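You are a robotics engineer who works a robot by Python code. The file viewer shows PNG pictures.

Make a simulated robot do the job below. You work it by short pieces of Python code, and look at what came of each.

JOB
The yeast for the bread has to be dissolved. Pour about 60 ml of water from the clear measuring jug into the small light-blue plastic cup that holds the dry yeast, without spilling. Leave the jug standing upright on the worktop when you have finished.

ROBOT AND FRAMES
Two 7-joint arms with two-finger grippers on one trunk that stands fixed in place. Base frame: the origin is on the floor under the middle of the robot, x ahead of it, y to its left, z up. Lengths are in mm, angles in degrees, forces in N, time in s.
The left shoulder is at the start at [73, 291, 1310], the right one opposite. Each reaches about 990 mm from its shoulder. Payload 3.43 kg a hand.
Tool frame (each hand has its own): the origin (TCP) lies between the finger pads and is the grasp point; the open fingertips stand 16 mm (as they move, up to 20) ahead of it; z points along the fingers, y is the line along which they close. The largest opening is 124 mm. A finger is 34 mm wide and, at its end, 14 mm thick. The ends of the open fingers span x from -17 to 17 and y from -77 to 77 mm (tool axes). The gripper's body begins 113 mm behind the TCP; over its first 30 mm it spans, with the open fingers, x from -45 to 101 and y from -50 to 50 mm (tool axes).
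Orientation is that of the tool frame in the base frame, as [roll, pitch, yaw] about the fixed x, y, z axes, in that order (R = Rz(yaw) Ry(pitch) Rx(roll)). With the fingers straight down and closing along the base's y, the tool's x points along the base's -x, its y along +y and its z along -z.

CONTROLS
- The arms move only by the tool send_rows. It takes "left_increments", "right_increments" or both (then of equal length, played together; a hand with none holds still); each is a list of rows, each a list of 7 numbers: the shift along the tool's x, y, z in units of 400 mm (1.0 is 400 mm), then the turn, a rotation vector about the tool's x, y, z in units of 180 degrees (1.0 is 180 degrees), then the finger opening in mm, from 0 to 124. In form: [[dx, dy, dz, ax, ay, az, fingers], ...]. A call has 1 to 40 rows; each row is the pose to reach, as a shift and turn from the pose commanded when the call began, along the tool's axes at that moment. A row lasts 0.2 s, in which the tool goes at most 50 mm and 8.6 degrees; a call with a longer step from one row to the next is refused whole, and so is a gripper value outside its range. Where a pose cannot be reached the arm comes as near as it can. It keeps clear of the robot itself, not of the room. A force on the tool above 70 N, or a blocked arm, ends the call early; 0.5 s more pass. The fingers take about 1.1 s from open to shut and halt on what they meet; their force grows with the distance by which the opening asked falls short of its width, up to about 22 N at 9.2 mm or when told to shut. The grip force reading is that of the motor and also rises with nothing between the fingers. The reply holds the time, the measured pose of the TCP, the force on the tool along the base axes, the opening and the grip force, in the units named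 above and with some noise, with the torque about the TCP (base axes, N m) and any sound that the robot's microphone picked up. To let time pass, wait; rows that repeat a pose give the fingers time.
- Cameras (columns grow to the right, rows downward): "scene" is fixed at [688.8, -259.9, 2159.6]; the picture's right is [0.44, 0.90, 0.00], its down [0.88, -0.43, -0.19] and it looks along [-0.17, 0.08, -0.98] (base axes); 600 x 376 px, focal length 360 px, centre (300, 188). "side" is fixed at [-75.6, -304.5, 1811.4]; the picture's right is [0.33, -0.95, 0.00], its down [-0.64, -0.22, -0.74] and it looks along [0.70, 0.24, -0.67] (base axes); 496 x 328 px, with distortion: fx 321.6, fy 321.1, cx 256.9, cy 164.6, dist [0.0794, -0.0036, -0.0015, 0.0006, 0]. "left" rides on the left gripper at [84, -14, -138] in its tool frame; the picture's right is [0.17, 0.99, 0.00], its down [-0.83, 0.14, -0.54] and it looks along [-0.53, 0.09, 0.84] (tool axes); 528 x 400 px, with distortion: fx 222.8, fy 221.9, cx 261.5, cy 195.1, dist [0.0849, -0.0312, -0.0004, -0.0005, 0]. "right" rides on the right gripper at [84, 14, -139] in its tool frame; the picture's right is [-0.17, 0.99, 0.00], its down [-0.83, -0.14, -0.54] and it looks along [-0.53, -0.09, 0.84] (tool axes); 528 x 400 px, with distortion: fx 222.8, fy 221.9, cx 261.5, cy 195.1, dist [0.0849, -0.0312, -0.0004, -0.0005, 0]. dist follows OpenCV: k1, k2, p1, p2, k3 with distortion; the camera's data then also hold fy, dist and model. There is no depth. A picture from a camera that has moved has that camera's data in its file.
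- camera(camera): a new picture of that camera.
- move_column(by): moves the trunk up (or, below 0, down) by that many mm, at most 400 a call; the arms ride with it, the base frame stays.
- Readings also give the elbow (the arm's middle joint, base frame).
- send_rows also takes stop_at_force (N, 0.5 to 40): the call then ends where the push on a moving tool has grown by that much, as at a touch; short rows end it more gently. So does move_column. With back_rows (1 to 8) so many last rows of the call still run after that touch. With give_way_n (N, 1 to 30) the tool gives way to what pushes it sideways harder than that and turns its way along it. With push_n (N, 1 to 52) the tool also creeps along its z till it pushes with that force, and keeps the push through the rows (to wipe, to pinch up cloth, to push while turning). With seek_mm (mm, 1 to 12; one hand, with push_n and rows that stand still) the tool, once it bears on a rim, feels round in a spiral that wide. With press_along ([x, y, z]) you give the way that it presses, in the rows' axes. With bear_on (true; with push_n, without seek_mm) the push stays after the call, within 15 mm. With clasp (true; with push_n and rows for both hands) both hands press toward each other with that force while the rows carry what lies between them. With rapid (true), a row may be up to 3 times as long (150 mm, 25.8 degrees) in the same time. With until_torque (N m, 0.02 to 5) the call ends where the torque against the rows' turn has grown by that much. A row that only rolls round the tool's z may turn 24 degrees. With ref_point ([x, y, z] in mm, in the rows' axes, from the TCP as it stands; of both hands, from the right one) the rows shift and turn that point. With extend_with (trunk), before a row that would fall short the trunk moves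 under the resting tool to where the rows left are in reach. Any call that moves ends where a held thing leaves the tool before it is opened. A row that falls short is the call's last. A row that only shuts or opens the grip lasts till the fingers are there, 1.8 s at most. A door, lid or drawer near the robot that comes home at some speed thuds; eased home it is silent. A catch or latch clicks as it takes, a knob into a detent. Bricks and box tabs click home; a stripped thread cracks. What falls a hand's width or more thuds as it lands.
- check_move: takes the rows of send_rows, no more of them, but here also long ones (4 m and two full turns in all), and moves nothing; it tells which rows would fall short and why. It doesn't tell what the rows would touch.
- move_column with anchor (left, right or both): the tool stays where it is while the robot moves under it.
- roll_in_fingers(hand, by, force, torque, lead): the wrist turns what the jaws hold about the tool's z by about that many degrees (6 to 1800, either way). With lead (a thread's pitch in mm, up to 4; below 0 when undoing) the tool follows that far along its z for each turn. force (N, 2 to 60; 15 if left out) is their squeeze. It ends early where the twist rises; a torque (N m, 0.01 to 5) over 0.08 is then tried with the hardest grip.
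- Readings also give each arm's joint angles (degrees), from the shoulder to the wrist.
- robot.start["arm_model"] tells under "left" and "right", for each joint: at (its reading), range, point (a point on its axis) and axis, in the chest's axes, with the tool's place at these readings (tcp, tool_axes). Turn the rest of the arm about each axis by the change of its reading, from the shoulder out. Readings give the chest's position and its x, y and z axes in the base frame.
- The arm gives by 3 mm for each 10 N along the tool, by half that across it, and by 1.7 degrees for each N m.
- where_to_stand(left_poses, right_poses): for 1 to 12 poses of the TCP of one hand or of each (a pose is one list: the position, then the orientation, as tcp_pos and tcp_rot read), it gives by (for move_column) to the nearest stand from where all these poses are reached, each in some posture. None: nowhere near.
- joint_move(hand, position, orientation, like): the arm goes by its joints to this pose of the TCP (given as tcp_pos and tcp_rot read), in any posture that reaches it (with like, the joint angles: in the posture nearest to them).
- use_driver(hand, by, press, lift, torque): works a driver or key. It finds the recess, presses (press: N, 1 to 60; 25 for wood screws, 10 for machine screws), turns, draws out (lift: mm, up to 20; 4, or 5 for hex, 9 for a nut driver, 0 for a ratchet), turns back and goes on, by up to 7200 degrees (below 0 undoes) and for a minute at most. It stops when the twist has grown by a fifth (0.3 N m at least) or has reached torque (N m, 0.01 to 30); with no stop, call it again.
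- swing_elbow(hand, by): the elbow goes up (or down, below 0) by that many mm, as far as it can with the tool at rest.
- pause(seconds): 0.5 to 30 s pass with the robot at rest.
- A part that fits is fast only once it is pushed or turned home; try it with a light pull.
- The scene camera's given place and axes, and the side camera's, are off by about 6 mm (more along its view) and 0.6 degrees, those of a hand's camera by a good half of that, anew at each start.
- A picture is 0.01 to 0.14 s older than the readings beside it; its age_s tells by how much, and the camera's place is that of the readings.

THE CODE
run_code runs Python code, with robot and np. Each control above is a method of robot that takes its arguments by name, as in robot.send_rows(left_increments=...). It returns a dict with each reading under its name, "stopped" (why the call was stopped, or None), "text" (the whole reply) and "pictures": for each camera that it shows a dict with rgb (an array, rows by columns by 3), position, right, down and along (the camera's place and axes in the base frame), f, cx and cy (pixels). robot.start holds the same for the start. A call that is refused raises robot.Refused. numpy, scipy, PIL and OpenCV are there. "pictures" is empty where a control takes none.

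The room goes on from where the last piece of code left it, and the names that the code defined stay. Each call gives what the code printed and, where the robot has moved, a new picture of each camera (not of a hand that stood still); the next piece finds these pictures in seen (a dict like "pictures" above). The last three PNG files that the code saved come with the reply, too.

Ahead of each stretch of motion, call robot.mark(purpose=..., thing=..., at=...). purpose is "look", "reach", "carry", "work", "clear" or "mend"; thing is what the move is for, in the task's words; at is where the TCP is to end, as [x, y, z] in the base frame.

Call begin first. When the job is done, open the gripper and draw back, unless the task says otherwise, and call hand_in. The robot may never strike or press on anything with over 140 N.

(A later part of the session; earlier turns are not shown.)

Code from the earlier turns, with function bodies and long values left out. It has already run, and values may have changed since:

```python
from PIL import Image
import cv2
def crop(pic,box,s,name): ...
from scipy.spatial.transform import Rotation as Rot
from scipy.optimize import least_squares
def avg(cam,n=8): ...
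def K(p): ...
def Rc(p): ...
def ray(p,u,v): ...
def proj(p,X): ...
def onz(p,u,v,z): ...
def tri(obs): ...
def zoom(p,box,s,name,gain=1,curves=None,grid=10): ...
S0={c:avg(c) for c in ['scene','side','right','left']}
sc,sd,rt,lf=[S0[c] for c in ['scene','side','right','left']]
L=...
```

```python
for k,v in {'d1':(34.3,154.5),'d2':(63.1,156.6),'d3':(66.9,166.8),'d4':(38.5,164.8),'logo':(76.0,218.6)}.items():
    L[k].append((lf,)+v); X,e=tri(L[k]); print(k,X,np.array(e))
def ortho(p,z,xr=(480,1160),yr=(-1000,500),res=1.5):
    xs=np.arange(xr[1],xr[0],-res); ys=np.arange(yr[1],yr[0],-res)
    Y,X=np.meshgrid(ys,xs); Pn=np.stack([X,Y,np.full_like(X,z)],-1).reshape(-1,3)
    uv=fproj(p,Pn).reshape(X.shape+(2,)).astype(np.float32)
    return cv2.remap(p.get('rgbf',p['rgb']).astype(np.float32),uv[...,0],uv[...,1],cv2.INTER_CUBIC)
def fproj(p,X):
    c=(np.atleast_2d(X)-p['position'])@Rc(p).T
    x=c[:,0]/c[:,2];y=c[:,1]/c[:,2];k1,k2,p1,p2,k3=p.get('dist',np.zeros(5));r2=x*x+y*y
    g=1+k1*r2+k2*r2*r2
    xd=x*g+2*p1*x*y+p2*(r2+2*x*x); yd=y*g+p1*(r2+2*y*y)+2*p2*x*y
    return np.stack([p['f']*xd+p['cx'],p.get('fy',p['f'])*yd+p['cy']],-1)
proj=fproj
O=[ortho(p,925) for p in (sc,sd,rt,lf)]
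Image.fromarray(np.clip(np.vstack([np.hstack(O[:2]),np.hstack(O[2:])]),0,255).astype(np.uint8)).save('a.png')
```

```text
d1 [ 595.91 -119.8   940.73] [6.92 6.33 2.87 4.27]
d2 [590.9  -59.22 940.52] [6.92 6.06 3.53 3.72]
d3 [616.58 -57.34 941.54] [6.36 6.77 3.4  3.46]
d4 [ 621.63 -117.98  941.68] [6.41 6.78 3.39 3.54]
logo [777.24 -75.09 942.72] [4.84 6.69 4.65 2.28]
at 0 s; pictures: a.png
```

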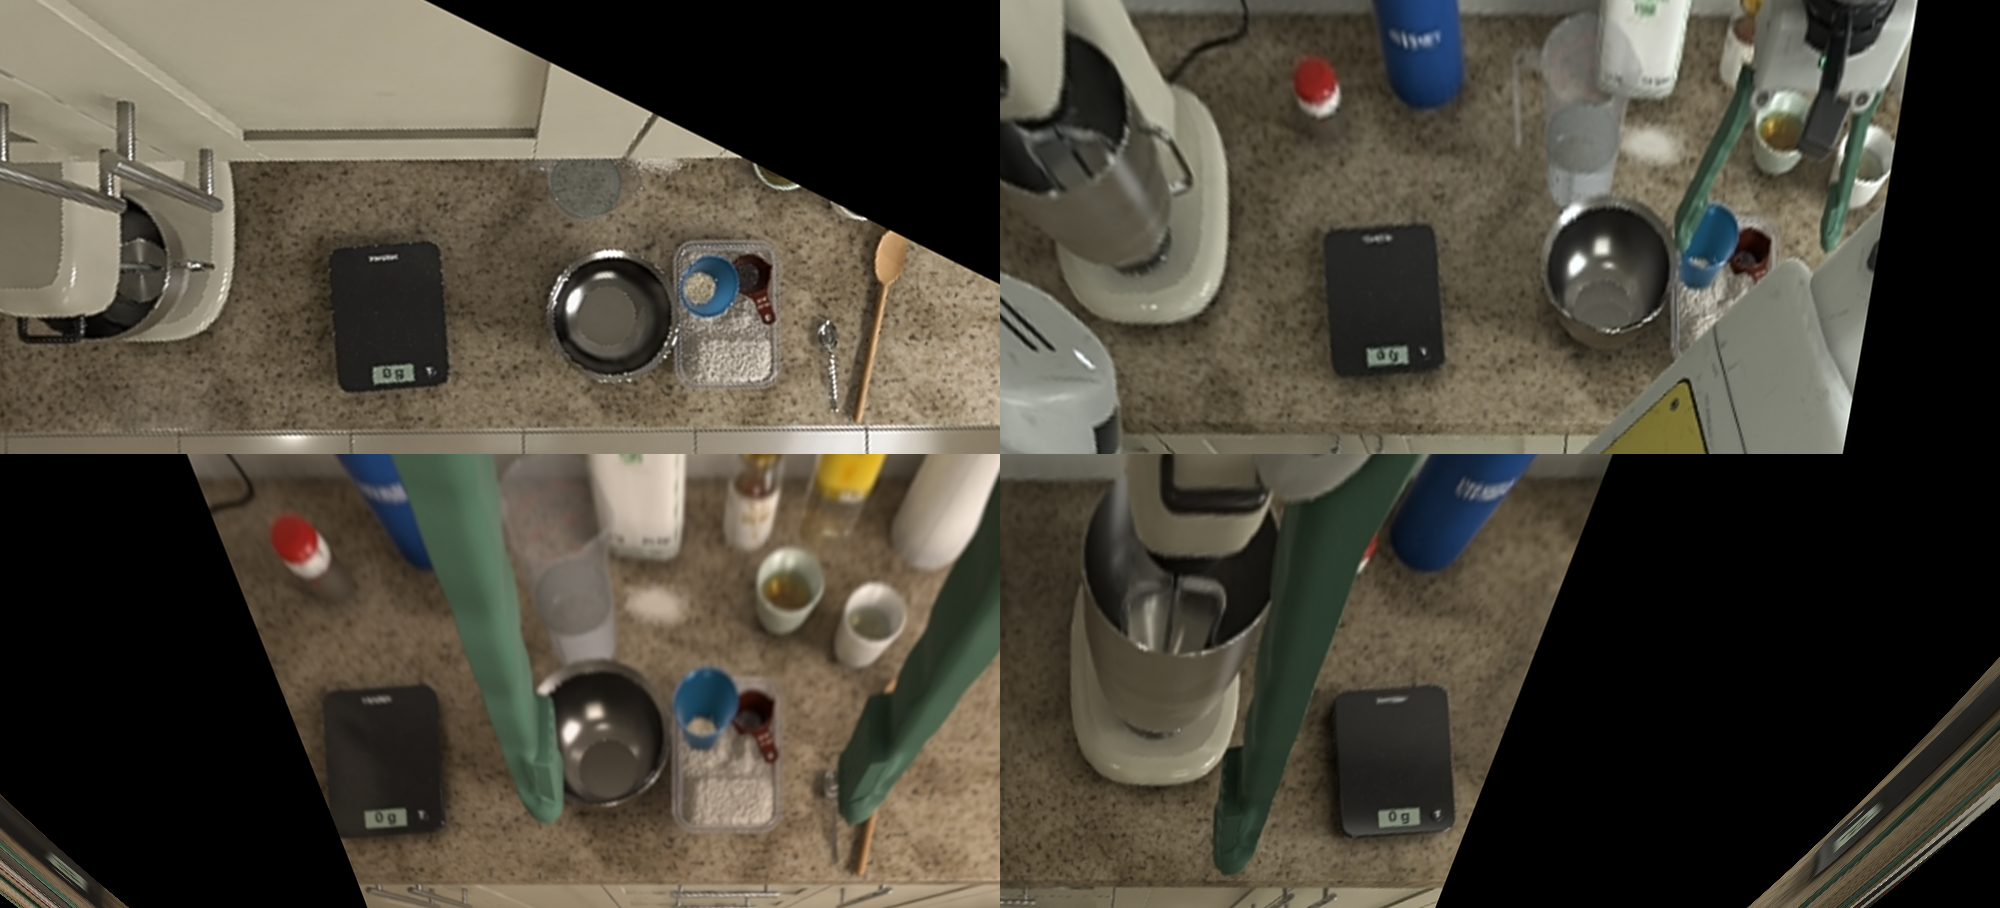

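```python
cams=[sc,sd,rt,lf]
def bp(a):
    g=a.mean(2); g=np.log(np.maximum(g,1)+5); return (cv2.GaussianBlur(g,(0,0),1.8)-cv2.GaussianBlur(g,(0,0),7)).astype(np.float32)
def ismarble(a):
    b=cv2.GaussianBlur(a,(0,0),3); r=b[...,0]/(b[...,2]+1)
    return (r>1.2)&(r<1.85)&(b.mean(2)>45)&(b[...,0]>b[...,1])
G=[bp(o) for o in O]; M=[ismarble(o) for o in O]
def w(i,j,z=925): return np.array([1160-1.5*i,500-1.5*j,z])
h=18;s=16
tracks=[]
for i in range(h+s,G[0].shape[0]-h-s,16):
  for j in range(h+s,G[0].shape[1]-h-s,16):
    ok=[c for c in range(4) if M[c][i-h:i+h+1,j-h:j+h+1].mean()>.99]
    if len(ok)<2: continue
    c0=ok[0]; T=G[c0][i-h:i+h+1,j-h:j+h+1]; t=[(c0,*fproj(cams[c0],w(i,j))[0])]
    for c in ok[1:]:
        r=cv2.matchTemplate(G[c][i-h-s:i+h+s+1,j-h-s:j+h+s+1],T,cv2.TM_CCOEFF_NORMED)
        a,b=np.unravel_index(r.argmax(),r.shape)
        if r.max()>.68 and 0<a<2*s and 0<b<2*s:
            da=.5*(r[a-1,b]-r[a+1,b])/(r[a-1,b]-2*r[a,b]+r[a+1,b]); db=.5*(r[a,b-1]-r[a,b+1])/(r[a,b-1]-2*r[a,b]+r[a,b+1])
            t.append((c,*fproj(cams[c],w(i+a+da-s,j+b+db-s))[0]))
    if len(t)>1: tracks.append(t)
print(len(tracks),[sum(any(o[0]==c for o in t) for t in tracks) for c in range(4)])
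def adj(p,d):
    q=dict(p); R=Rc(p); R2=Rot.from_rotvec(np.radians(d[3:6])).as_matrix()@R
    q['position']=p['position']+R.T@d[:3]; q['right'],q['down'],q['along']=R2; return q
def rays(p,uv):
    x=cv2.undistortPoints(np.array(uv,float).reshape(-1,1,2),K(p),np.array(p.get('dist',np.zeros(5)),float))[:,0]
    d=np.c_[x,np.ones(len(x))]@Rc(p); return d/np.linalg.norm(d,axis=1)[:,None]
def onzs(p,uv,z):
    d=rays(p,uv); return p['position']+d*((z-p['position'][2])/d[:,2])[:,None]
ob=np.array([(k,)+o for k,t in enumerate(tracks) for o in t])
LM=[[( [id(c) for c in cams].index(id(o[0])),o[1],o[2]) for o in L[k]] for k in ['d1','d2','d3','d4','logo','red','cup','hole']]
def res(x):
    cs=[adj(cams[c],x[6*c:6*c+6]) for c in range(4)]; z=x[24]
    X=np.zeros((len(ob),3))
    for c in range(4):
        m=ob[:,1]==c; X[m]=onzs(cs[c],ob[m,2:],z)
    idx=ob[:,0].astype(int); mean=np.stack([np.bincount(idx,X[:,a])/np.bincount(idx) for a in range(2)],-1)
    r=[((X[:,:2]-mean[idx])/0.8).ravel()]
    for l in LM:
        Xl,_=tri([(cs[c],u,v) for c,u,v in l])
        for c,u,v in l: r.append((fproj(cs[c],Xl)[0]-[u,v])/.4)
    for c in range(4):
        k=1 if c<2 else .55
        r.append(x[6*c:6*c+6]/(k*np.array([4,4,7,.4,.4,.4])))
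    return np.concatenate(r)
sol=least_squares(res,np.r_[np.zeros(24),925],loss='soft_l1')
print(sol.x[:24].reshape(4,6),sol.x[24],np.sqrt(np.mean(sol.fun**2)),np.median(abs(sol.fun)))
print(np.sqrt(np.diag(np.linalg.inv(sol.jac.T@sol.jac))))
D=dict(zip(['scene','side','right','left'],sol.x[:24].reshape(4,6)))
cs=[adj(cams[c],sol.x[6*c:6*c+6]) for c in range(4)]
SC,SD,RT,LF=cs
mp={id(a):b for a,b in zip(cams,cs)}
for k,v in L.items():
    X,e=tri([(mp[id(o[0])],o[1],o[2]) for o in v]); print(k,X,np.array(e))
print(tri([(SC,294.2,328.5),(SD,356.5,169.3),(RT,338.8,254.5)]))
```

```text
302 [278, 190, 140, 91]
[[ 4.14 -2.48 -0.81  0.46 -0.05 -0.47]
 [ 0.44  0.49 -0.32  0.35 -0.19  0.06]
 [ 1.13 -1.77  4.2   0.17 -0.01 -0.06]
 [-6.29  1.25 -4.84 -0.08 -0.53  0.07]] 917.8308774012988 1.2703400980766641 0.11577356080735512
[3.47 3.42 4.64 0.13 0.12 0.14 2.67 2.2  3.96 0.05 0.12 0.1  2.21 2.05 4.11 0.06 0.09 0.12 5.46 2.04 4.01 0.08 0.11 0.12 5.97]
d1 [ 599.35 -121.84  935.72] [0.66 0.84 0.76 1.19]
d2 [594.52 -61.19 935.32] [0.52 0.35 0.42 0.23]
d3 [620.36 -59.29 936.23] [0.5  0.43 0.48 0.09]
d4 [ 625.24 -120.03  936.54] [0.56 0.41 0.78 0.6 ]
logo [782.16 -76.99 936.7 ] [0.76 0.9  0.39 0.89]
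red [970.14   2.94 970.71] [0.28 0.28]
cup [ 733.92 -549.97  990.22] [1.42 2.53 1.36]
hole [ 689.14 -643.89  952.82] [0.37 0.37]
yeast [ 733.8  -547.7   935.48] [0.23 0.23]
spout [ 865.87 -436.99 1048.48] [ 5.22 11.94  8.48]
(array([ 883.13, -374.08,  975.82]), [np.float64(0.6849804337826508), np.float64(0.7545036185879117), np.float64(0.9975348057717697)])
at 0 s; pictures: none, as the robot has not moved
```

```python
def px(box,s,pts): return np.array(pts,float)/s-.5+np.array(box[:2])
def fitcirc(obs,x0):
    def f(x):
        r=[]
        for p,uv in obs:
            C=fproj(p,circ(x[:3],x[3],720)); 
            for q in uv:
                d=np.linalg.norm(C-q,axis=1); i=d.argmin(); t=C[(i+1)%720]-C[i-1]; t/=np.linalg.norm(t)
                e=q-C[i]; r.append(t[0]*e[1]-t[1]*e[0])
        return np.array(r)
    s=least_squares(f,x0,loss='soft_l1',f_scale=.4,diff_step=None); return s.x,np.abs(s.fun).mean()
def circ(c,r,n=90):
    a=np.linspace(0,2*np.pi,n,endpoint=False); return np.array(c)+r*np.c_[np.cos(a),np.sin(a),0*a]
bs=(325,130);br=(300,220);bc=(255,295)
wat=fitcirc([(SC,px(bc,14,[(550,240),(325,460),(785,450),(395,305),(720,305),(380,635),(470,700)])),
 (SD,px(bs,14,[(255,550),(400,430),(645,570),(520,685),(320,640),(290,460),(620,645)])),
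 (RT,px(br,11,[(220,380),(480,237),(645,370),(370,535),(300,280),(560,480),(600,280),(260,495)]))],[883,-374,976,52]);print('water',wat)
rim=fitcirc([(SD,px(bs,14,[(285,275),(330,210),(440,170),(530,165),(700,255),(760,340),(330,370),(420,420),(540,455)])),
 (RT,px(br,11,[(520,870),(650,845),(750,800),(400,845),(300,750),(450,530),(600,497),(700,515),(775,590)]))],[883,-374,1050,60]);print('rim',rim)
cup=fitcirc([(SC,px((170,258),11,[(590,418),(440,590),(732,580),(575,758),(480,470),(690,705),(690,465),(475,705)])),
 (SD,px((380,185),14,[(420,192),(520,232),(602,360),(560,440),(470,473),(350,455),(270,405)])),
 (RT,px((200,150),10,[(470,740),(828,715),(650,882),(660,588),(530,630),(780,830),(520,835),(780,625)]))],[734,-550,990,45]);print('cup',cup)
bowl=fitcirc([(SC,px((150,220),6,[(640,172),(465,360),(822,350),(640,535),(520,228),(770,482)])),
 (SD,px((280,90),5,[(272,570),(380,478),(566,620),(450,703),(320,655),(500,520)])),
 (RT,px((130,130),3.5,[(533,245),(680,117),(680,363),(580,160),(580,335)]))],[690,-400,1000,90]);print('bowl',bowl)
base=fitcirc([(SD,px(bs,14,[(235,680),(255,745),(400,535),(300,560),(575,765),(500,555)])),
 (RT,px(br,11,[(182,250),(380,405),(490,385),(250,375),(190,180)]))],[883,-374,920,48]);print('base',base)
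cv=[circ(x[0][:3],x[0][3]) for x in (wat,rim,cup,bowl,base)]
zoom(SD,(325,130,395,200),14,'a.png',1.5,cv)
zoom(RT,(300,220,390,310),11,'b.png',1.5,cv)
zoom(SC,(255,295,335,365),14,'c.png',1.5,cv)
print('handle tip',tri([(SC,322.5,319.5),(SD,332,165.2)]))
print('handle corner',tri([(SC,321.5,327),(SD,335.5,146)]))
print('spout',tri([(SC,270.3,338.8),(RT,318.5,281)]),onz(SC,270.3,338.8,rim[0][2]))
```

```text
water (array([ 883.51, -374.64,  976.9 ,   50.74]), np.float64(0.23734809183229225))
rim (array([ 877.93, -373.6 , 1065.21,   57.26]), np.float64(0.6272729502435682))
cup (array([ 734.65, -548.04,  990.09,   43.63]), np.float64(0.41029912717425615))
bowl (array([ 693.05, -410.15,  989.53,   93.09]), np.float64(0.3624536414116156))
base (array([ 852.52, -375.72,  961.22,   53.09]), np.float64(0.6002420362888968))
handle tip (array([ 904.03, -284.03,  950.46]), [np.float64(0.0787312928410813), np.float64(0.07873129284111433)])
handle corner (array([ 903.46, -287.65, 1048.25]), [np.float64(6.38859917120676), np.float64(6.388599171206752)])
spout (array([ 864.19, -442.23, 1061.93]), [np.float64(2.2722837200026413), np.float64(2.272283720002785)]) [ 863.01 -439.46 1065.21]
at 0 s; pictures: a.png, b.png, c.png
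```

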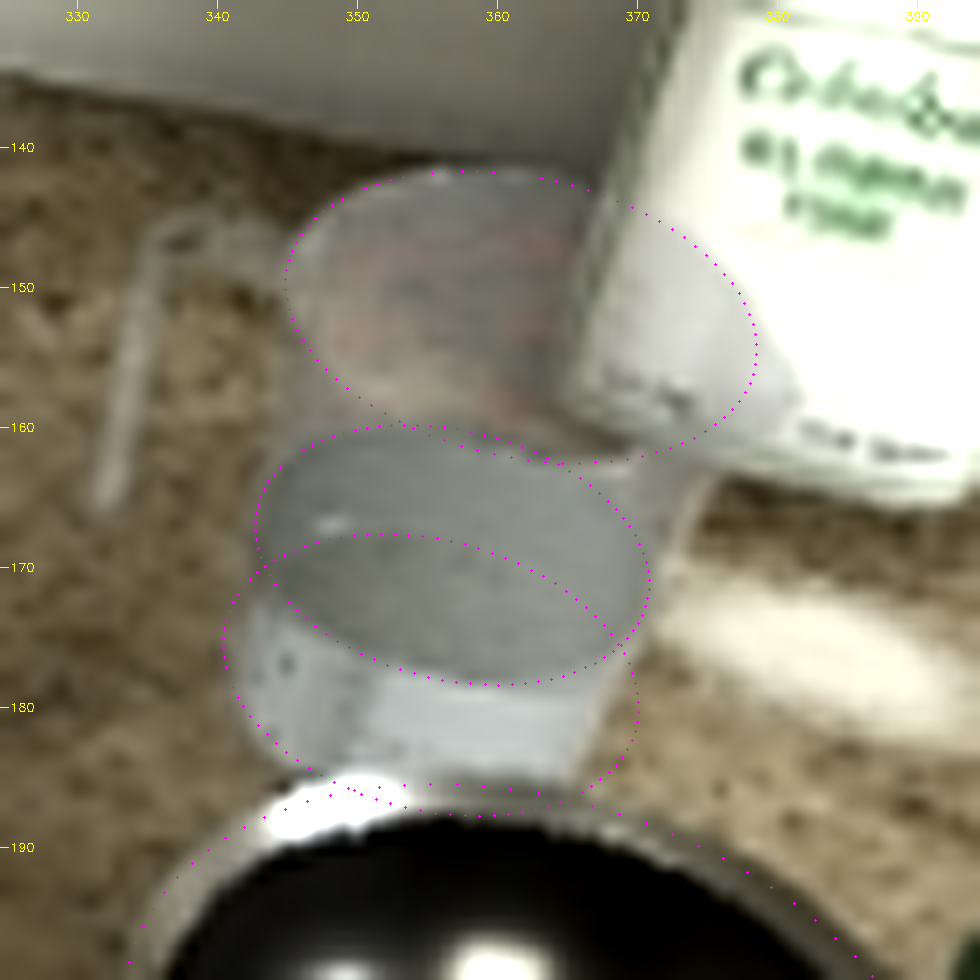

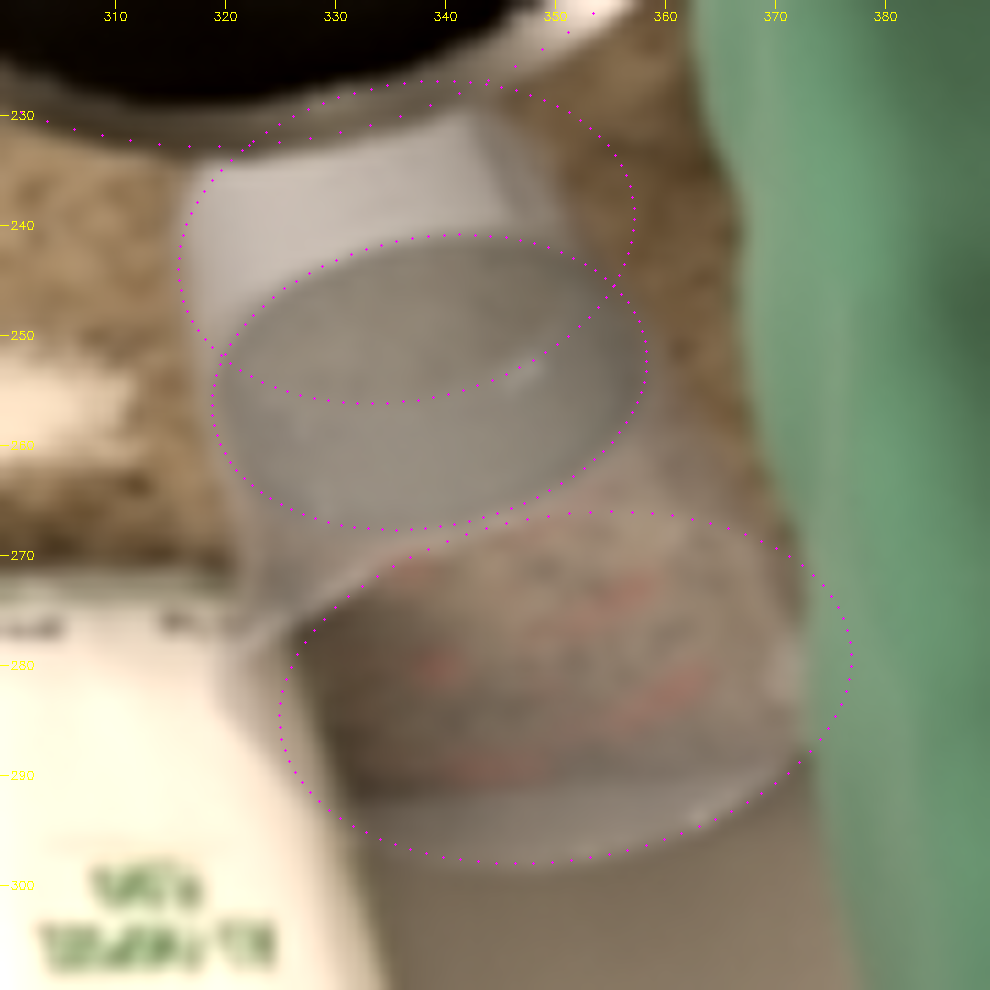

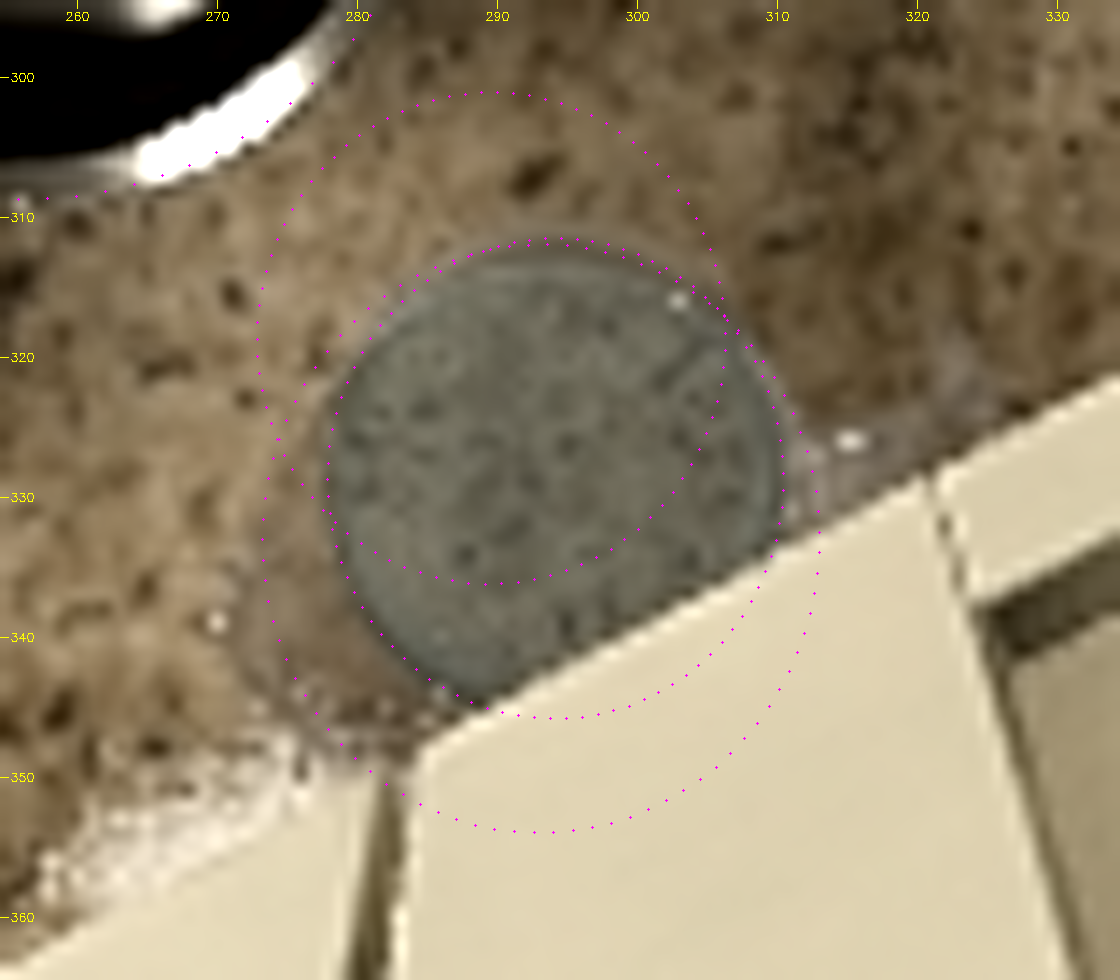

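```python
r=robot.camera(camera='scene'); print(r.keys())
def pose(r,h='right'): return np.array(r[h+'_tcp_pos'],float),Rot.from_euler('xyz',r[h+'_tcp_rot'],degrees=True).as_matrix()
def tpts(r,h):
    p,R=pose(r,h); pts=[[x,s*y,16] for s in(1,-1) for x in(-17,17) for y in (62,77)]+[[0,s*62,z] for s in (1,-1) for z in range(-130,20,10)]+[[x,y,-113] for x in(-45,101) for y in(-50,50)]
    return p+np.array(pts)@R.T
cv=[tpts(robot.start,'right'),tpts(robot.start,'left')]
zoom(SD,(385,110,496,240),8,'a.png',1,cv)
zoom(SD,(0,50,110,165),8,'b.png',1,cv)
zoom(RT,(60,130,490,400),3,'c.png',1,cv[:1],grid=20)
```

```text
dict_keys(['stopped', 'text', 'taken', 'pictures'])
at 0 s; pictures: a.png, b.png, c.png
```

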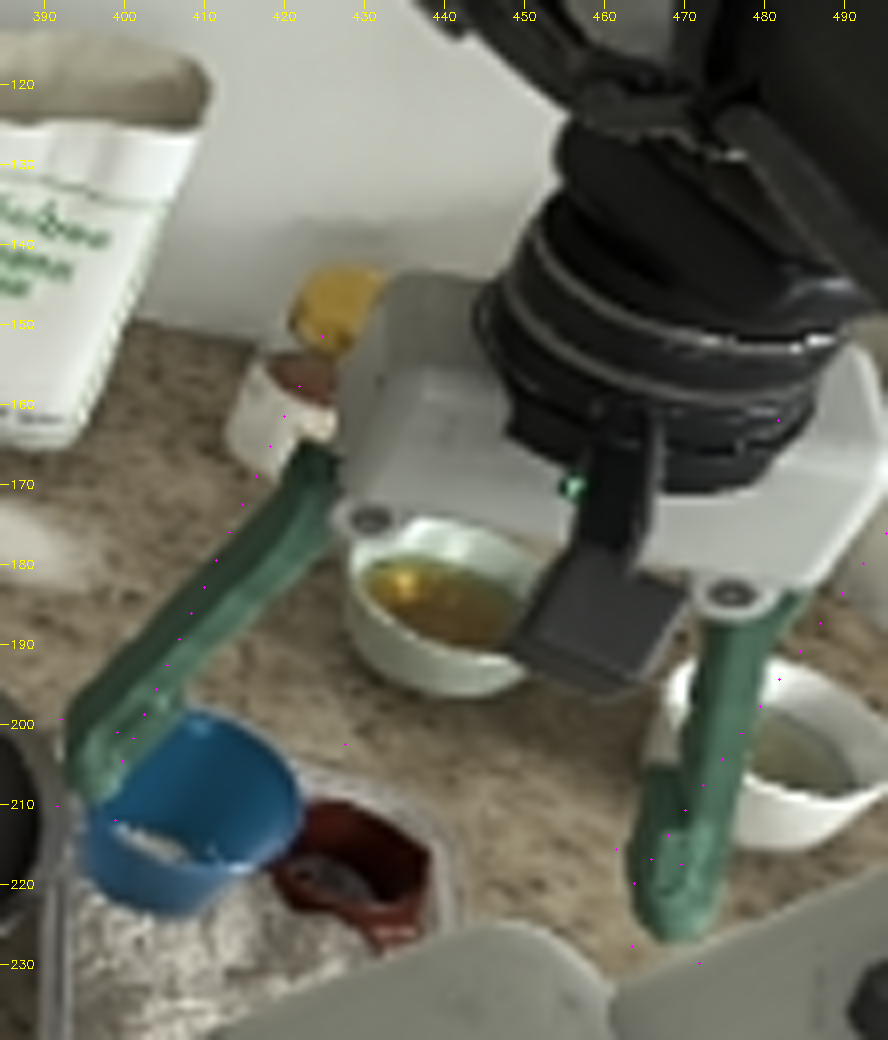

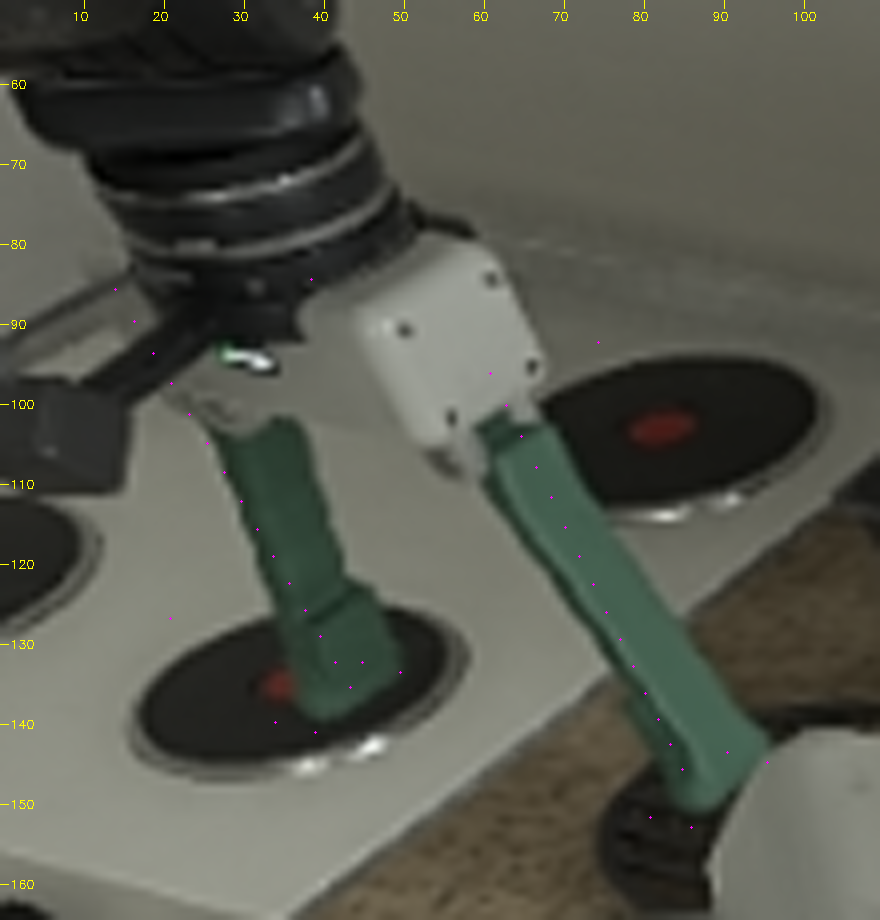

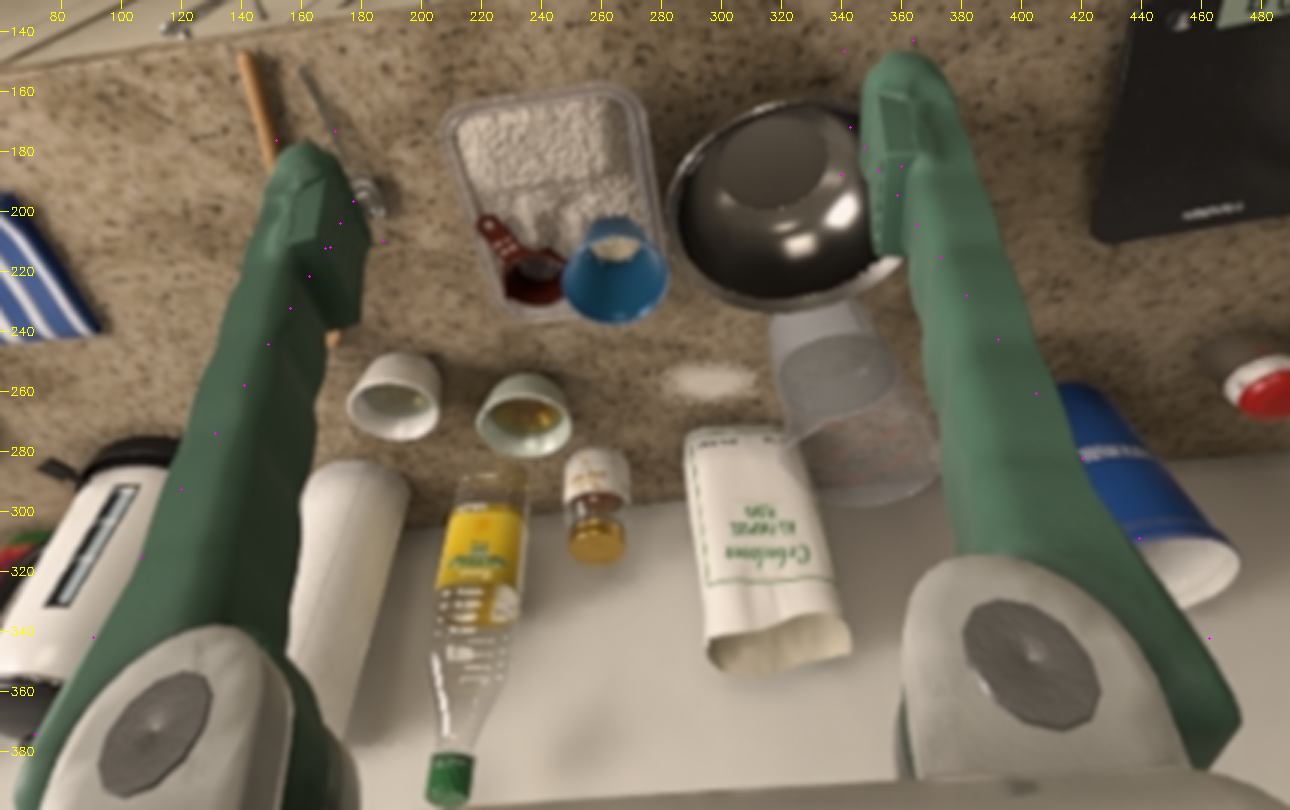

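```python
zoom(SC,(80,160,220,260),8,'a.png',1,cv)
zoom(SC,(420,0,530,75),10,'b.png',1,cv)
zoom(LF,(40,130,470,400),3,'c.png',1.5,cv[1:],grid=20)
```

```text
at 0 s; pictures: a.png, b.png, c.png
```

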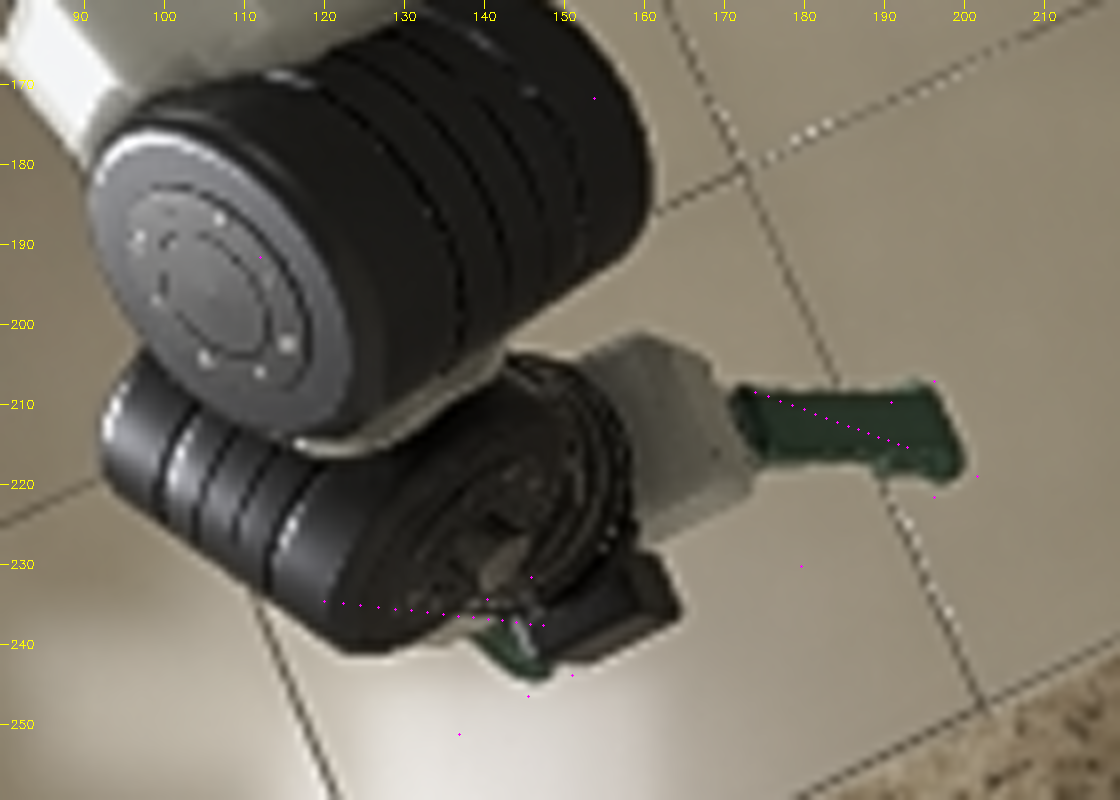

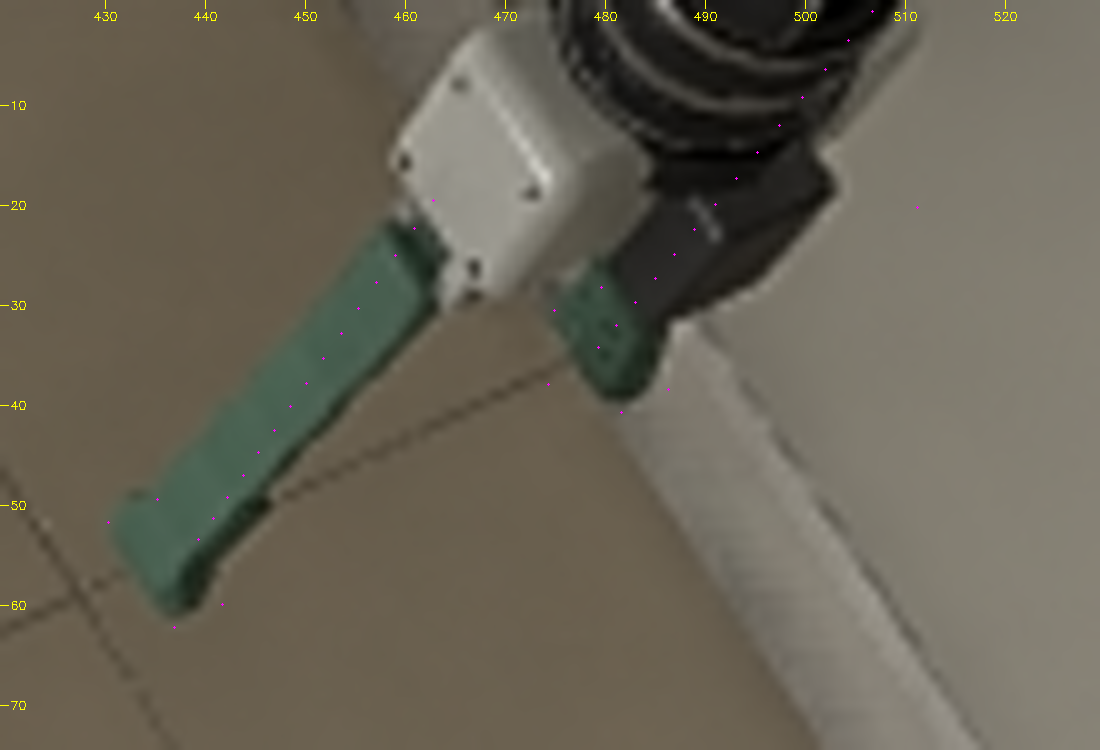

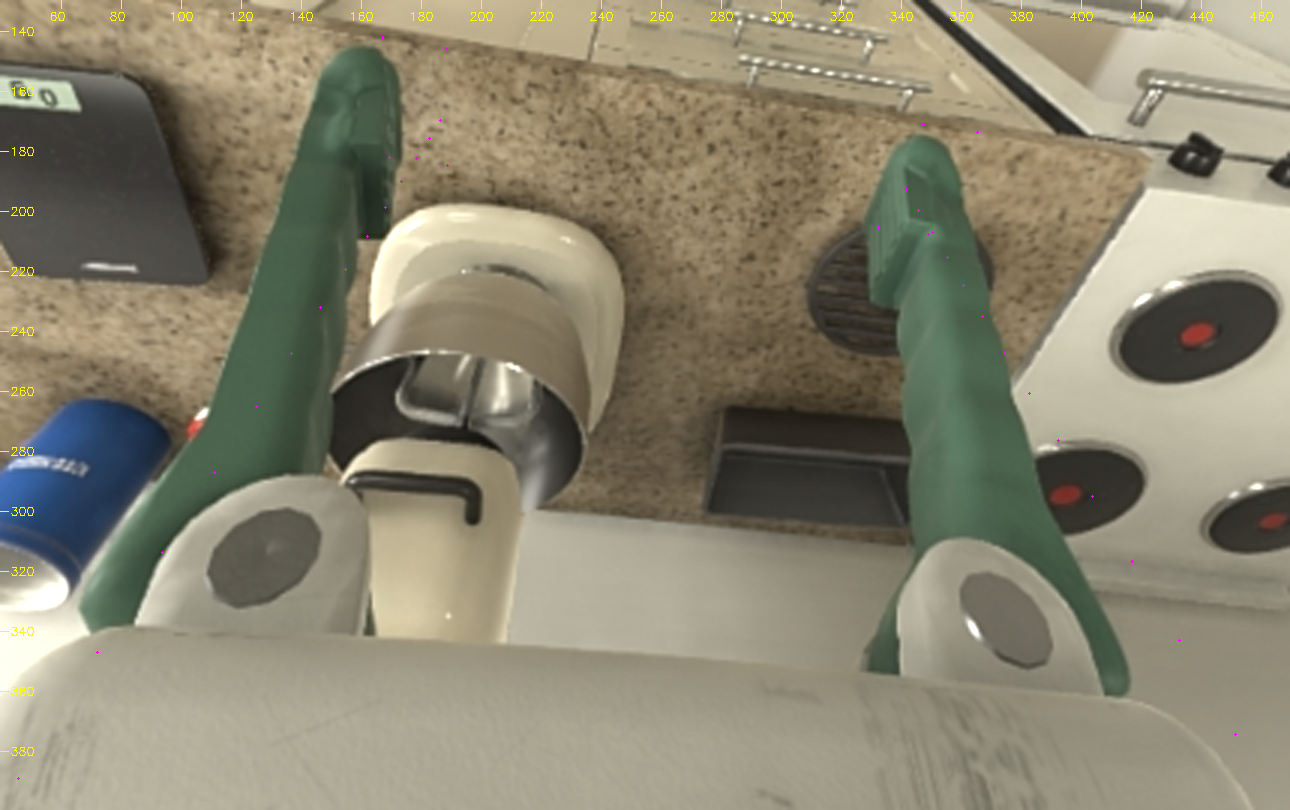

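```python
def totool(p,r,h):
    t,R=pose(r,h); q=dict(p); q['position']=R.T@(p['position']-t)
    for k in ['right','down','along']: q[k]=R.T@p[k]
    return q
RTt=totool(rt,robot.start,'right'); LFt=totool(lf,robot.start,'left')
def onx(p,u,v,x):
    o,d=ray(p,u,v); return o+d*(x-o[0])/d[0]
def orthox(p,x):
    ys=np.arange(-90,90,.2); zs=np.arange(30,-140,-.2); Y,Z=np.meshgrid(ys,zs)
    uv=fproj(p,np.stack([np.full_like(Y,x),Y,Z],-1).reshape(-1,3)).reshape(Y.shape+(2,)).astype(np.float32)
    a=np.clip(cv2.remap(p['rgbf'].astype(np.float32),uv[...,0],uv[...,1],cv2.INTER_CUBIC)*1.6,0,255).astype(np.uint8)
    for y in range(-80,90,20): cv2.putText(a,str(y),(int((y+90)*5)-8,20),0,.4,(255,255,0)); a[::6,int((y+90)*5)]=255
    for z in range(20,-140,-20): cv2.putText(a,str(z),(0,int((30-z)*5)),0,.4,(255,255,0)); a[int((30-z)*5),::6]=255
    return a
Image.fromarray(orthox(RTt,16)).save('a.png');Image.fromarray(orthox(LFt,16)).save('b.png')
zoom(RT,(130,135,390,250),6,'c.png',1.8,grid=20)
```

```text
at 0 s; pictures: a.png, b.png, c.png
```

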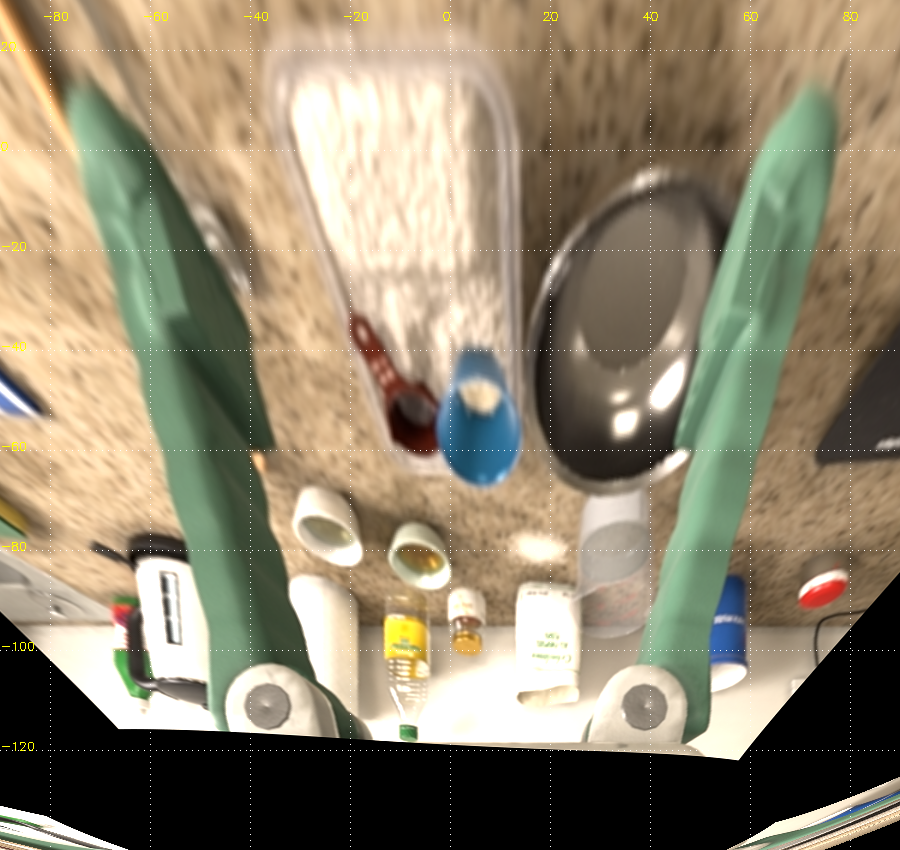

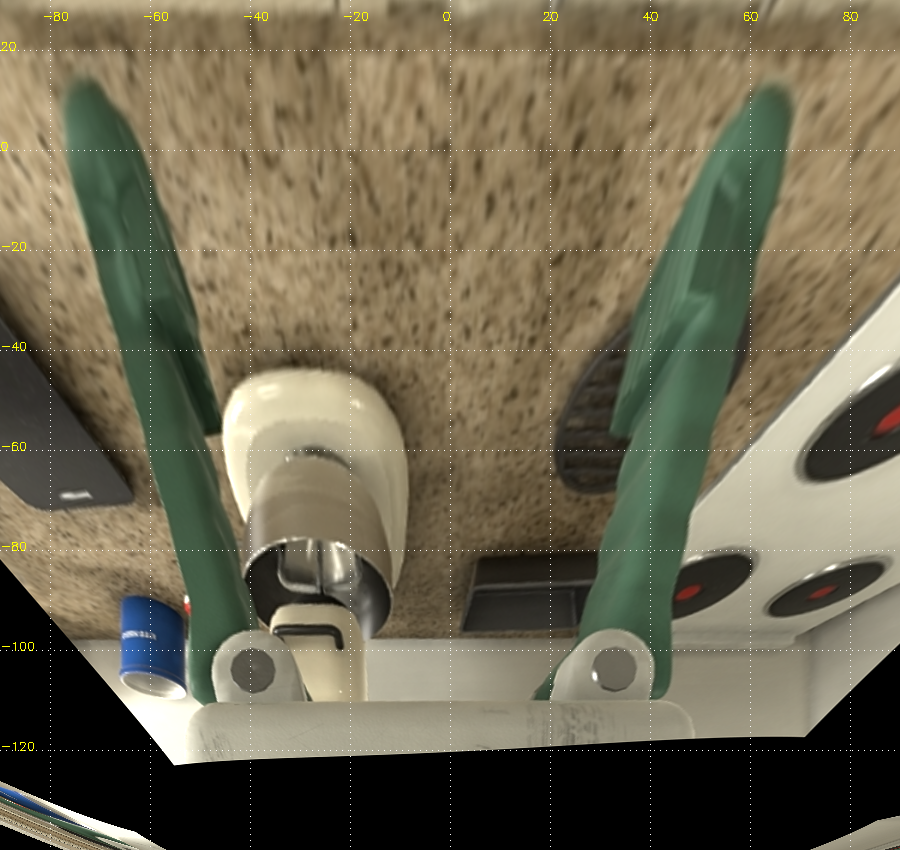

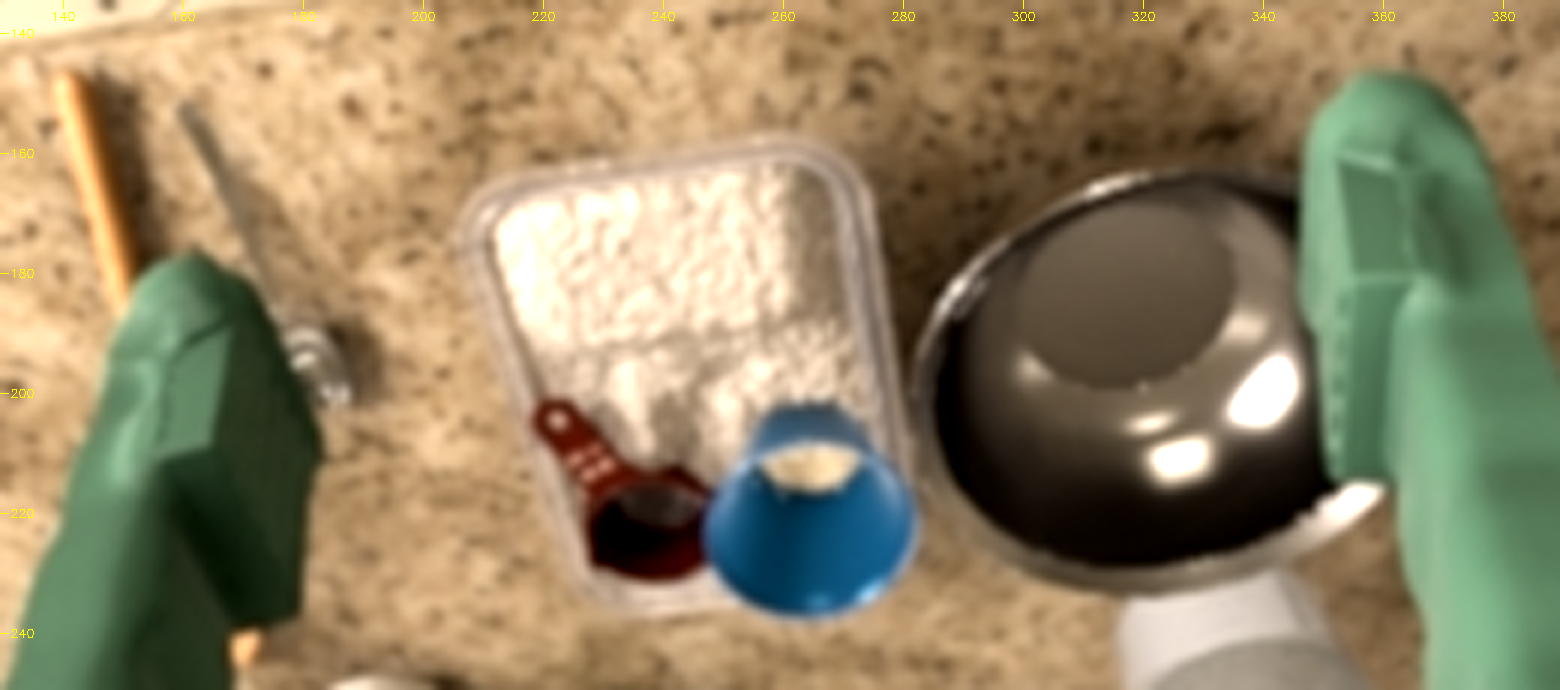

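```python
def Rz(a): return Rot.from_euler('z',a,degrees=True).as_matrix()
def hdir(a): return np.array([np.cos(np.radians(a)),np.sin(np.radians(a)),0])
Z=np.array([0,0,1.])
def Rgrasp(az,p):
    p=np.radians(p); z=hdir(az)*np.cos(p)-Z*np.sin(p); x=hdir(az)*np.sin(p)+Z*np.cos(p); return np.c_[x,np.cross(z,x),z]
def rows_from(p0,R0,poses,wd):
    out=[];prev=np.zeros(3)
    wd=np.broadcast_to(wd,(len(poses),))
    for (p,R),g in zip(poses,wd):
        rv=Rot.from_matrix(R0.T@R).as_rotvec(); n=np.linalg.norm(rv)
        if n>1e-6:
            alt=rv-2*np.pi*rv/n
            if np.linalg.norm(alt-prev)<np.linalg.norm(rv-prev): rv=alt
        prev=rv
        out.append([*map(float,R0.T@(p-p0)/400),*map(float,rv/np.pi),float(g)])
    return out
JC=np.array([883.3,-374.5,918.]); SPAZ=-104.5; CUP=np.array([734.6,-548,990.])
Rg=Rgrasp(SPAZ+90,20); pg=np.array([*JC[:2],1005])-3*hdir(SPAZ+90)
Rj0=Rz(SPAZ)
LIP=np.array([70,0,142.])
def jugR(az,t): return Rz(az)@Rot.from_euler('y',t,degrees=True).as_matrix()
def tool_for(lip,az,t):
    Rj=jugR(az,t); o=lip-Rj@LIP
    return o+Rj@Rj0.T@(pg-JC), Rj@Rj0.T@Rg
p0,R0=pose(robot.start)
print(np.degrees(Rot.from_matrix(R0.T@Rg).as_rotvec()))
def approach(n,az0,pend):
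    out=[]
    for s in np.linspace(0,1,n+1)[1:]:
        out.append((p0+(pend-p0)*s,Rgrasp(az0+(SPAZ+90-az0)*s,90-70*s)))
    return out
pre=pg-130*Rg[:,2]
for az0 in (180,-180):
  for paz in (-145,-73,5):
    ps=approach(12,az0,pre)+[(pg,Rg),(pg+Z*100,Rg)]
    ps+=[tool_for(CUP+Z*h-hdir(paz)*10,paz,t) for h,t in ((160,10),(90,30),(35,50),(35,60))]
    r=robot.check_move(right_increments=rows_from(p0,R0,ps,124)); print(az0,paz,r['text'])
print(r)
print('cab',onz(SC,321,329,1450),onx(SD,400,24,790))
```

```text
[  96.14   12.11 -137.33]
180 -145 right hand would fall short: row 5, 6, 7, 8, 9, 10, 11, 12, 13, 14, 15, 16, 17, 18 (row 5: joint 5, 7 at its end (1 is at the shoulder); short by 16.0 mm and 9.0 degrees; another posture of the arm reaches the last pose; with extend_with the robot looks for a place from which the rows are in reach)
180 -73 right hand would fall short: row 5, 6, 7, 8, 9, 10, 11, 12, 13, 14, 15, 16, 17, 18 (row 5: joint 5, 7 at its end (1 is at the shoulder); short by 16.0 mm and 9.0 degrees; another posture of the arm reaches the last pose; with extend_with the robot looks for a place from which the rows are in reach)
180 5 right hand would fall short: row 5, 6, 7, 8, 9, 10, 11, 12, 13, 14, 15, 16, 17, 18 (row 5: joint 5, 7 at its end (1 is at the shoulder); short by 16.0 mm and 9.0 degrees; no clear posture reaches the last pose from here; with extend_with the robot looks for a place from which the rows are in reach)
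-180 -145 right hand would fall short: row 2, 3, 4, 5, 6, 7, 8, 9, 10, 11, 12, 13, 14, 15, 16 (row 2: joint 2, 5 at its end (1 is at the shoulder); short by 9.0 mm and 4.0 degrees; another posture of the arm reaches the last pose; with extend_with the robot looks for a place from which the rows are in reach)
-180 -73 right hand would fall short: row 2, 3, 4, 5, 6, 7, 8, 9, 10, 11, 12, 13, 14, 15 (row 2: joint 2, 5 at its end (1 is at the shoulder); short by 9.0 mm and 4.0 degrees; another posture of the arm reaches the last pose; with extend_with the robot looks for a place from which the rows are in reach)
-180 5 right hand would fall short: row 2, 3, 4, 5, 6, 7, 8, 9, 10, 11, 12, 13, 14, 15, 16, 17, 18 (row 2: joint 2, 5 at its end (1 is at the shoulder); short by 9.0 mm and 4.0 degrees; no clear posture reaches the last pose from here; with extend_with the robot looks for a place from which the rows are in reach)
{'stopped': None, 'text': 'right hand would fall short: row 2, 3, 4, 5, 6, 7, 8, 9, 10, 11, 12, 13, 14, 15, 16, 17, 18 (row 2: joint 2, 5 at its end (1 is at the shoulder); short by 9.0 mm and 4.0 degrees; no clear posture reaches the last pose from here; with extend_with the robot looks for a place from which the rows are in reach)', 'right hand would fall short': 'row 2, 3, 4, 5, 6, 7, 8, 9, 10, 11, 12, 13, 14, 15, 16, 17, 18 (row 2: joint 2, 5 at its end (1 is at the shoulder); short by 9.0 mm and 4.0 degrees; no clear posture reaches the last pose from here; with extend_with the robot looks for a place from which the rows are in reach)', 'pictures': {}}
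cab [ 828.89 -282.47 1450.  ] [ 790.   -365.49 1527.74]
at 0 s; pictures: scene, side
```

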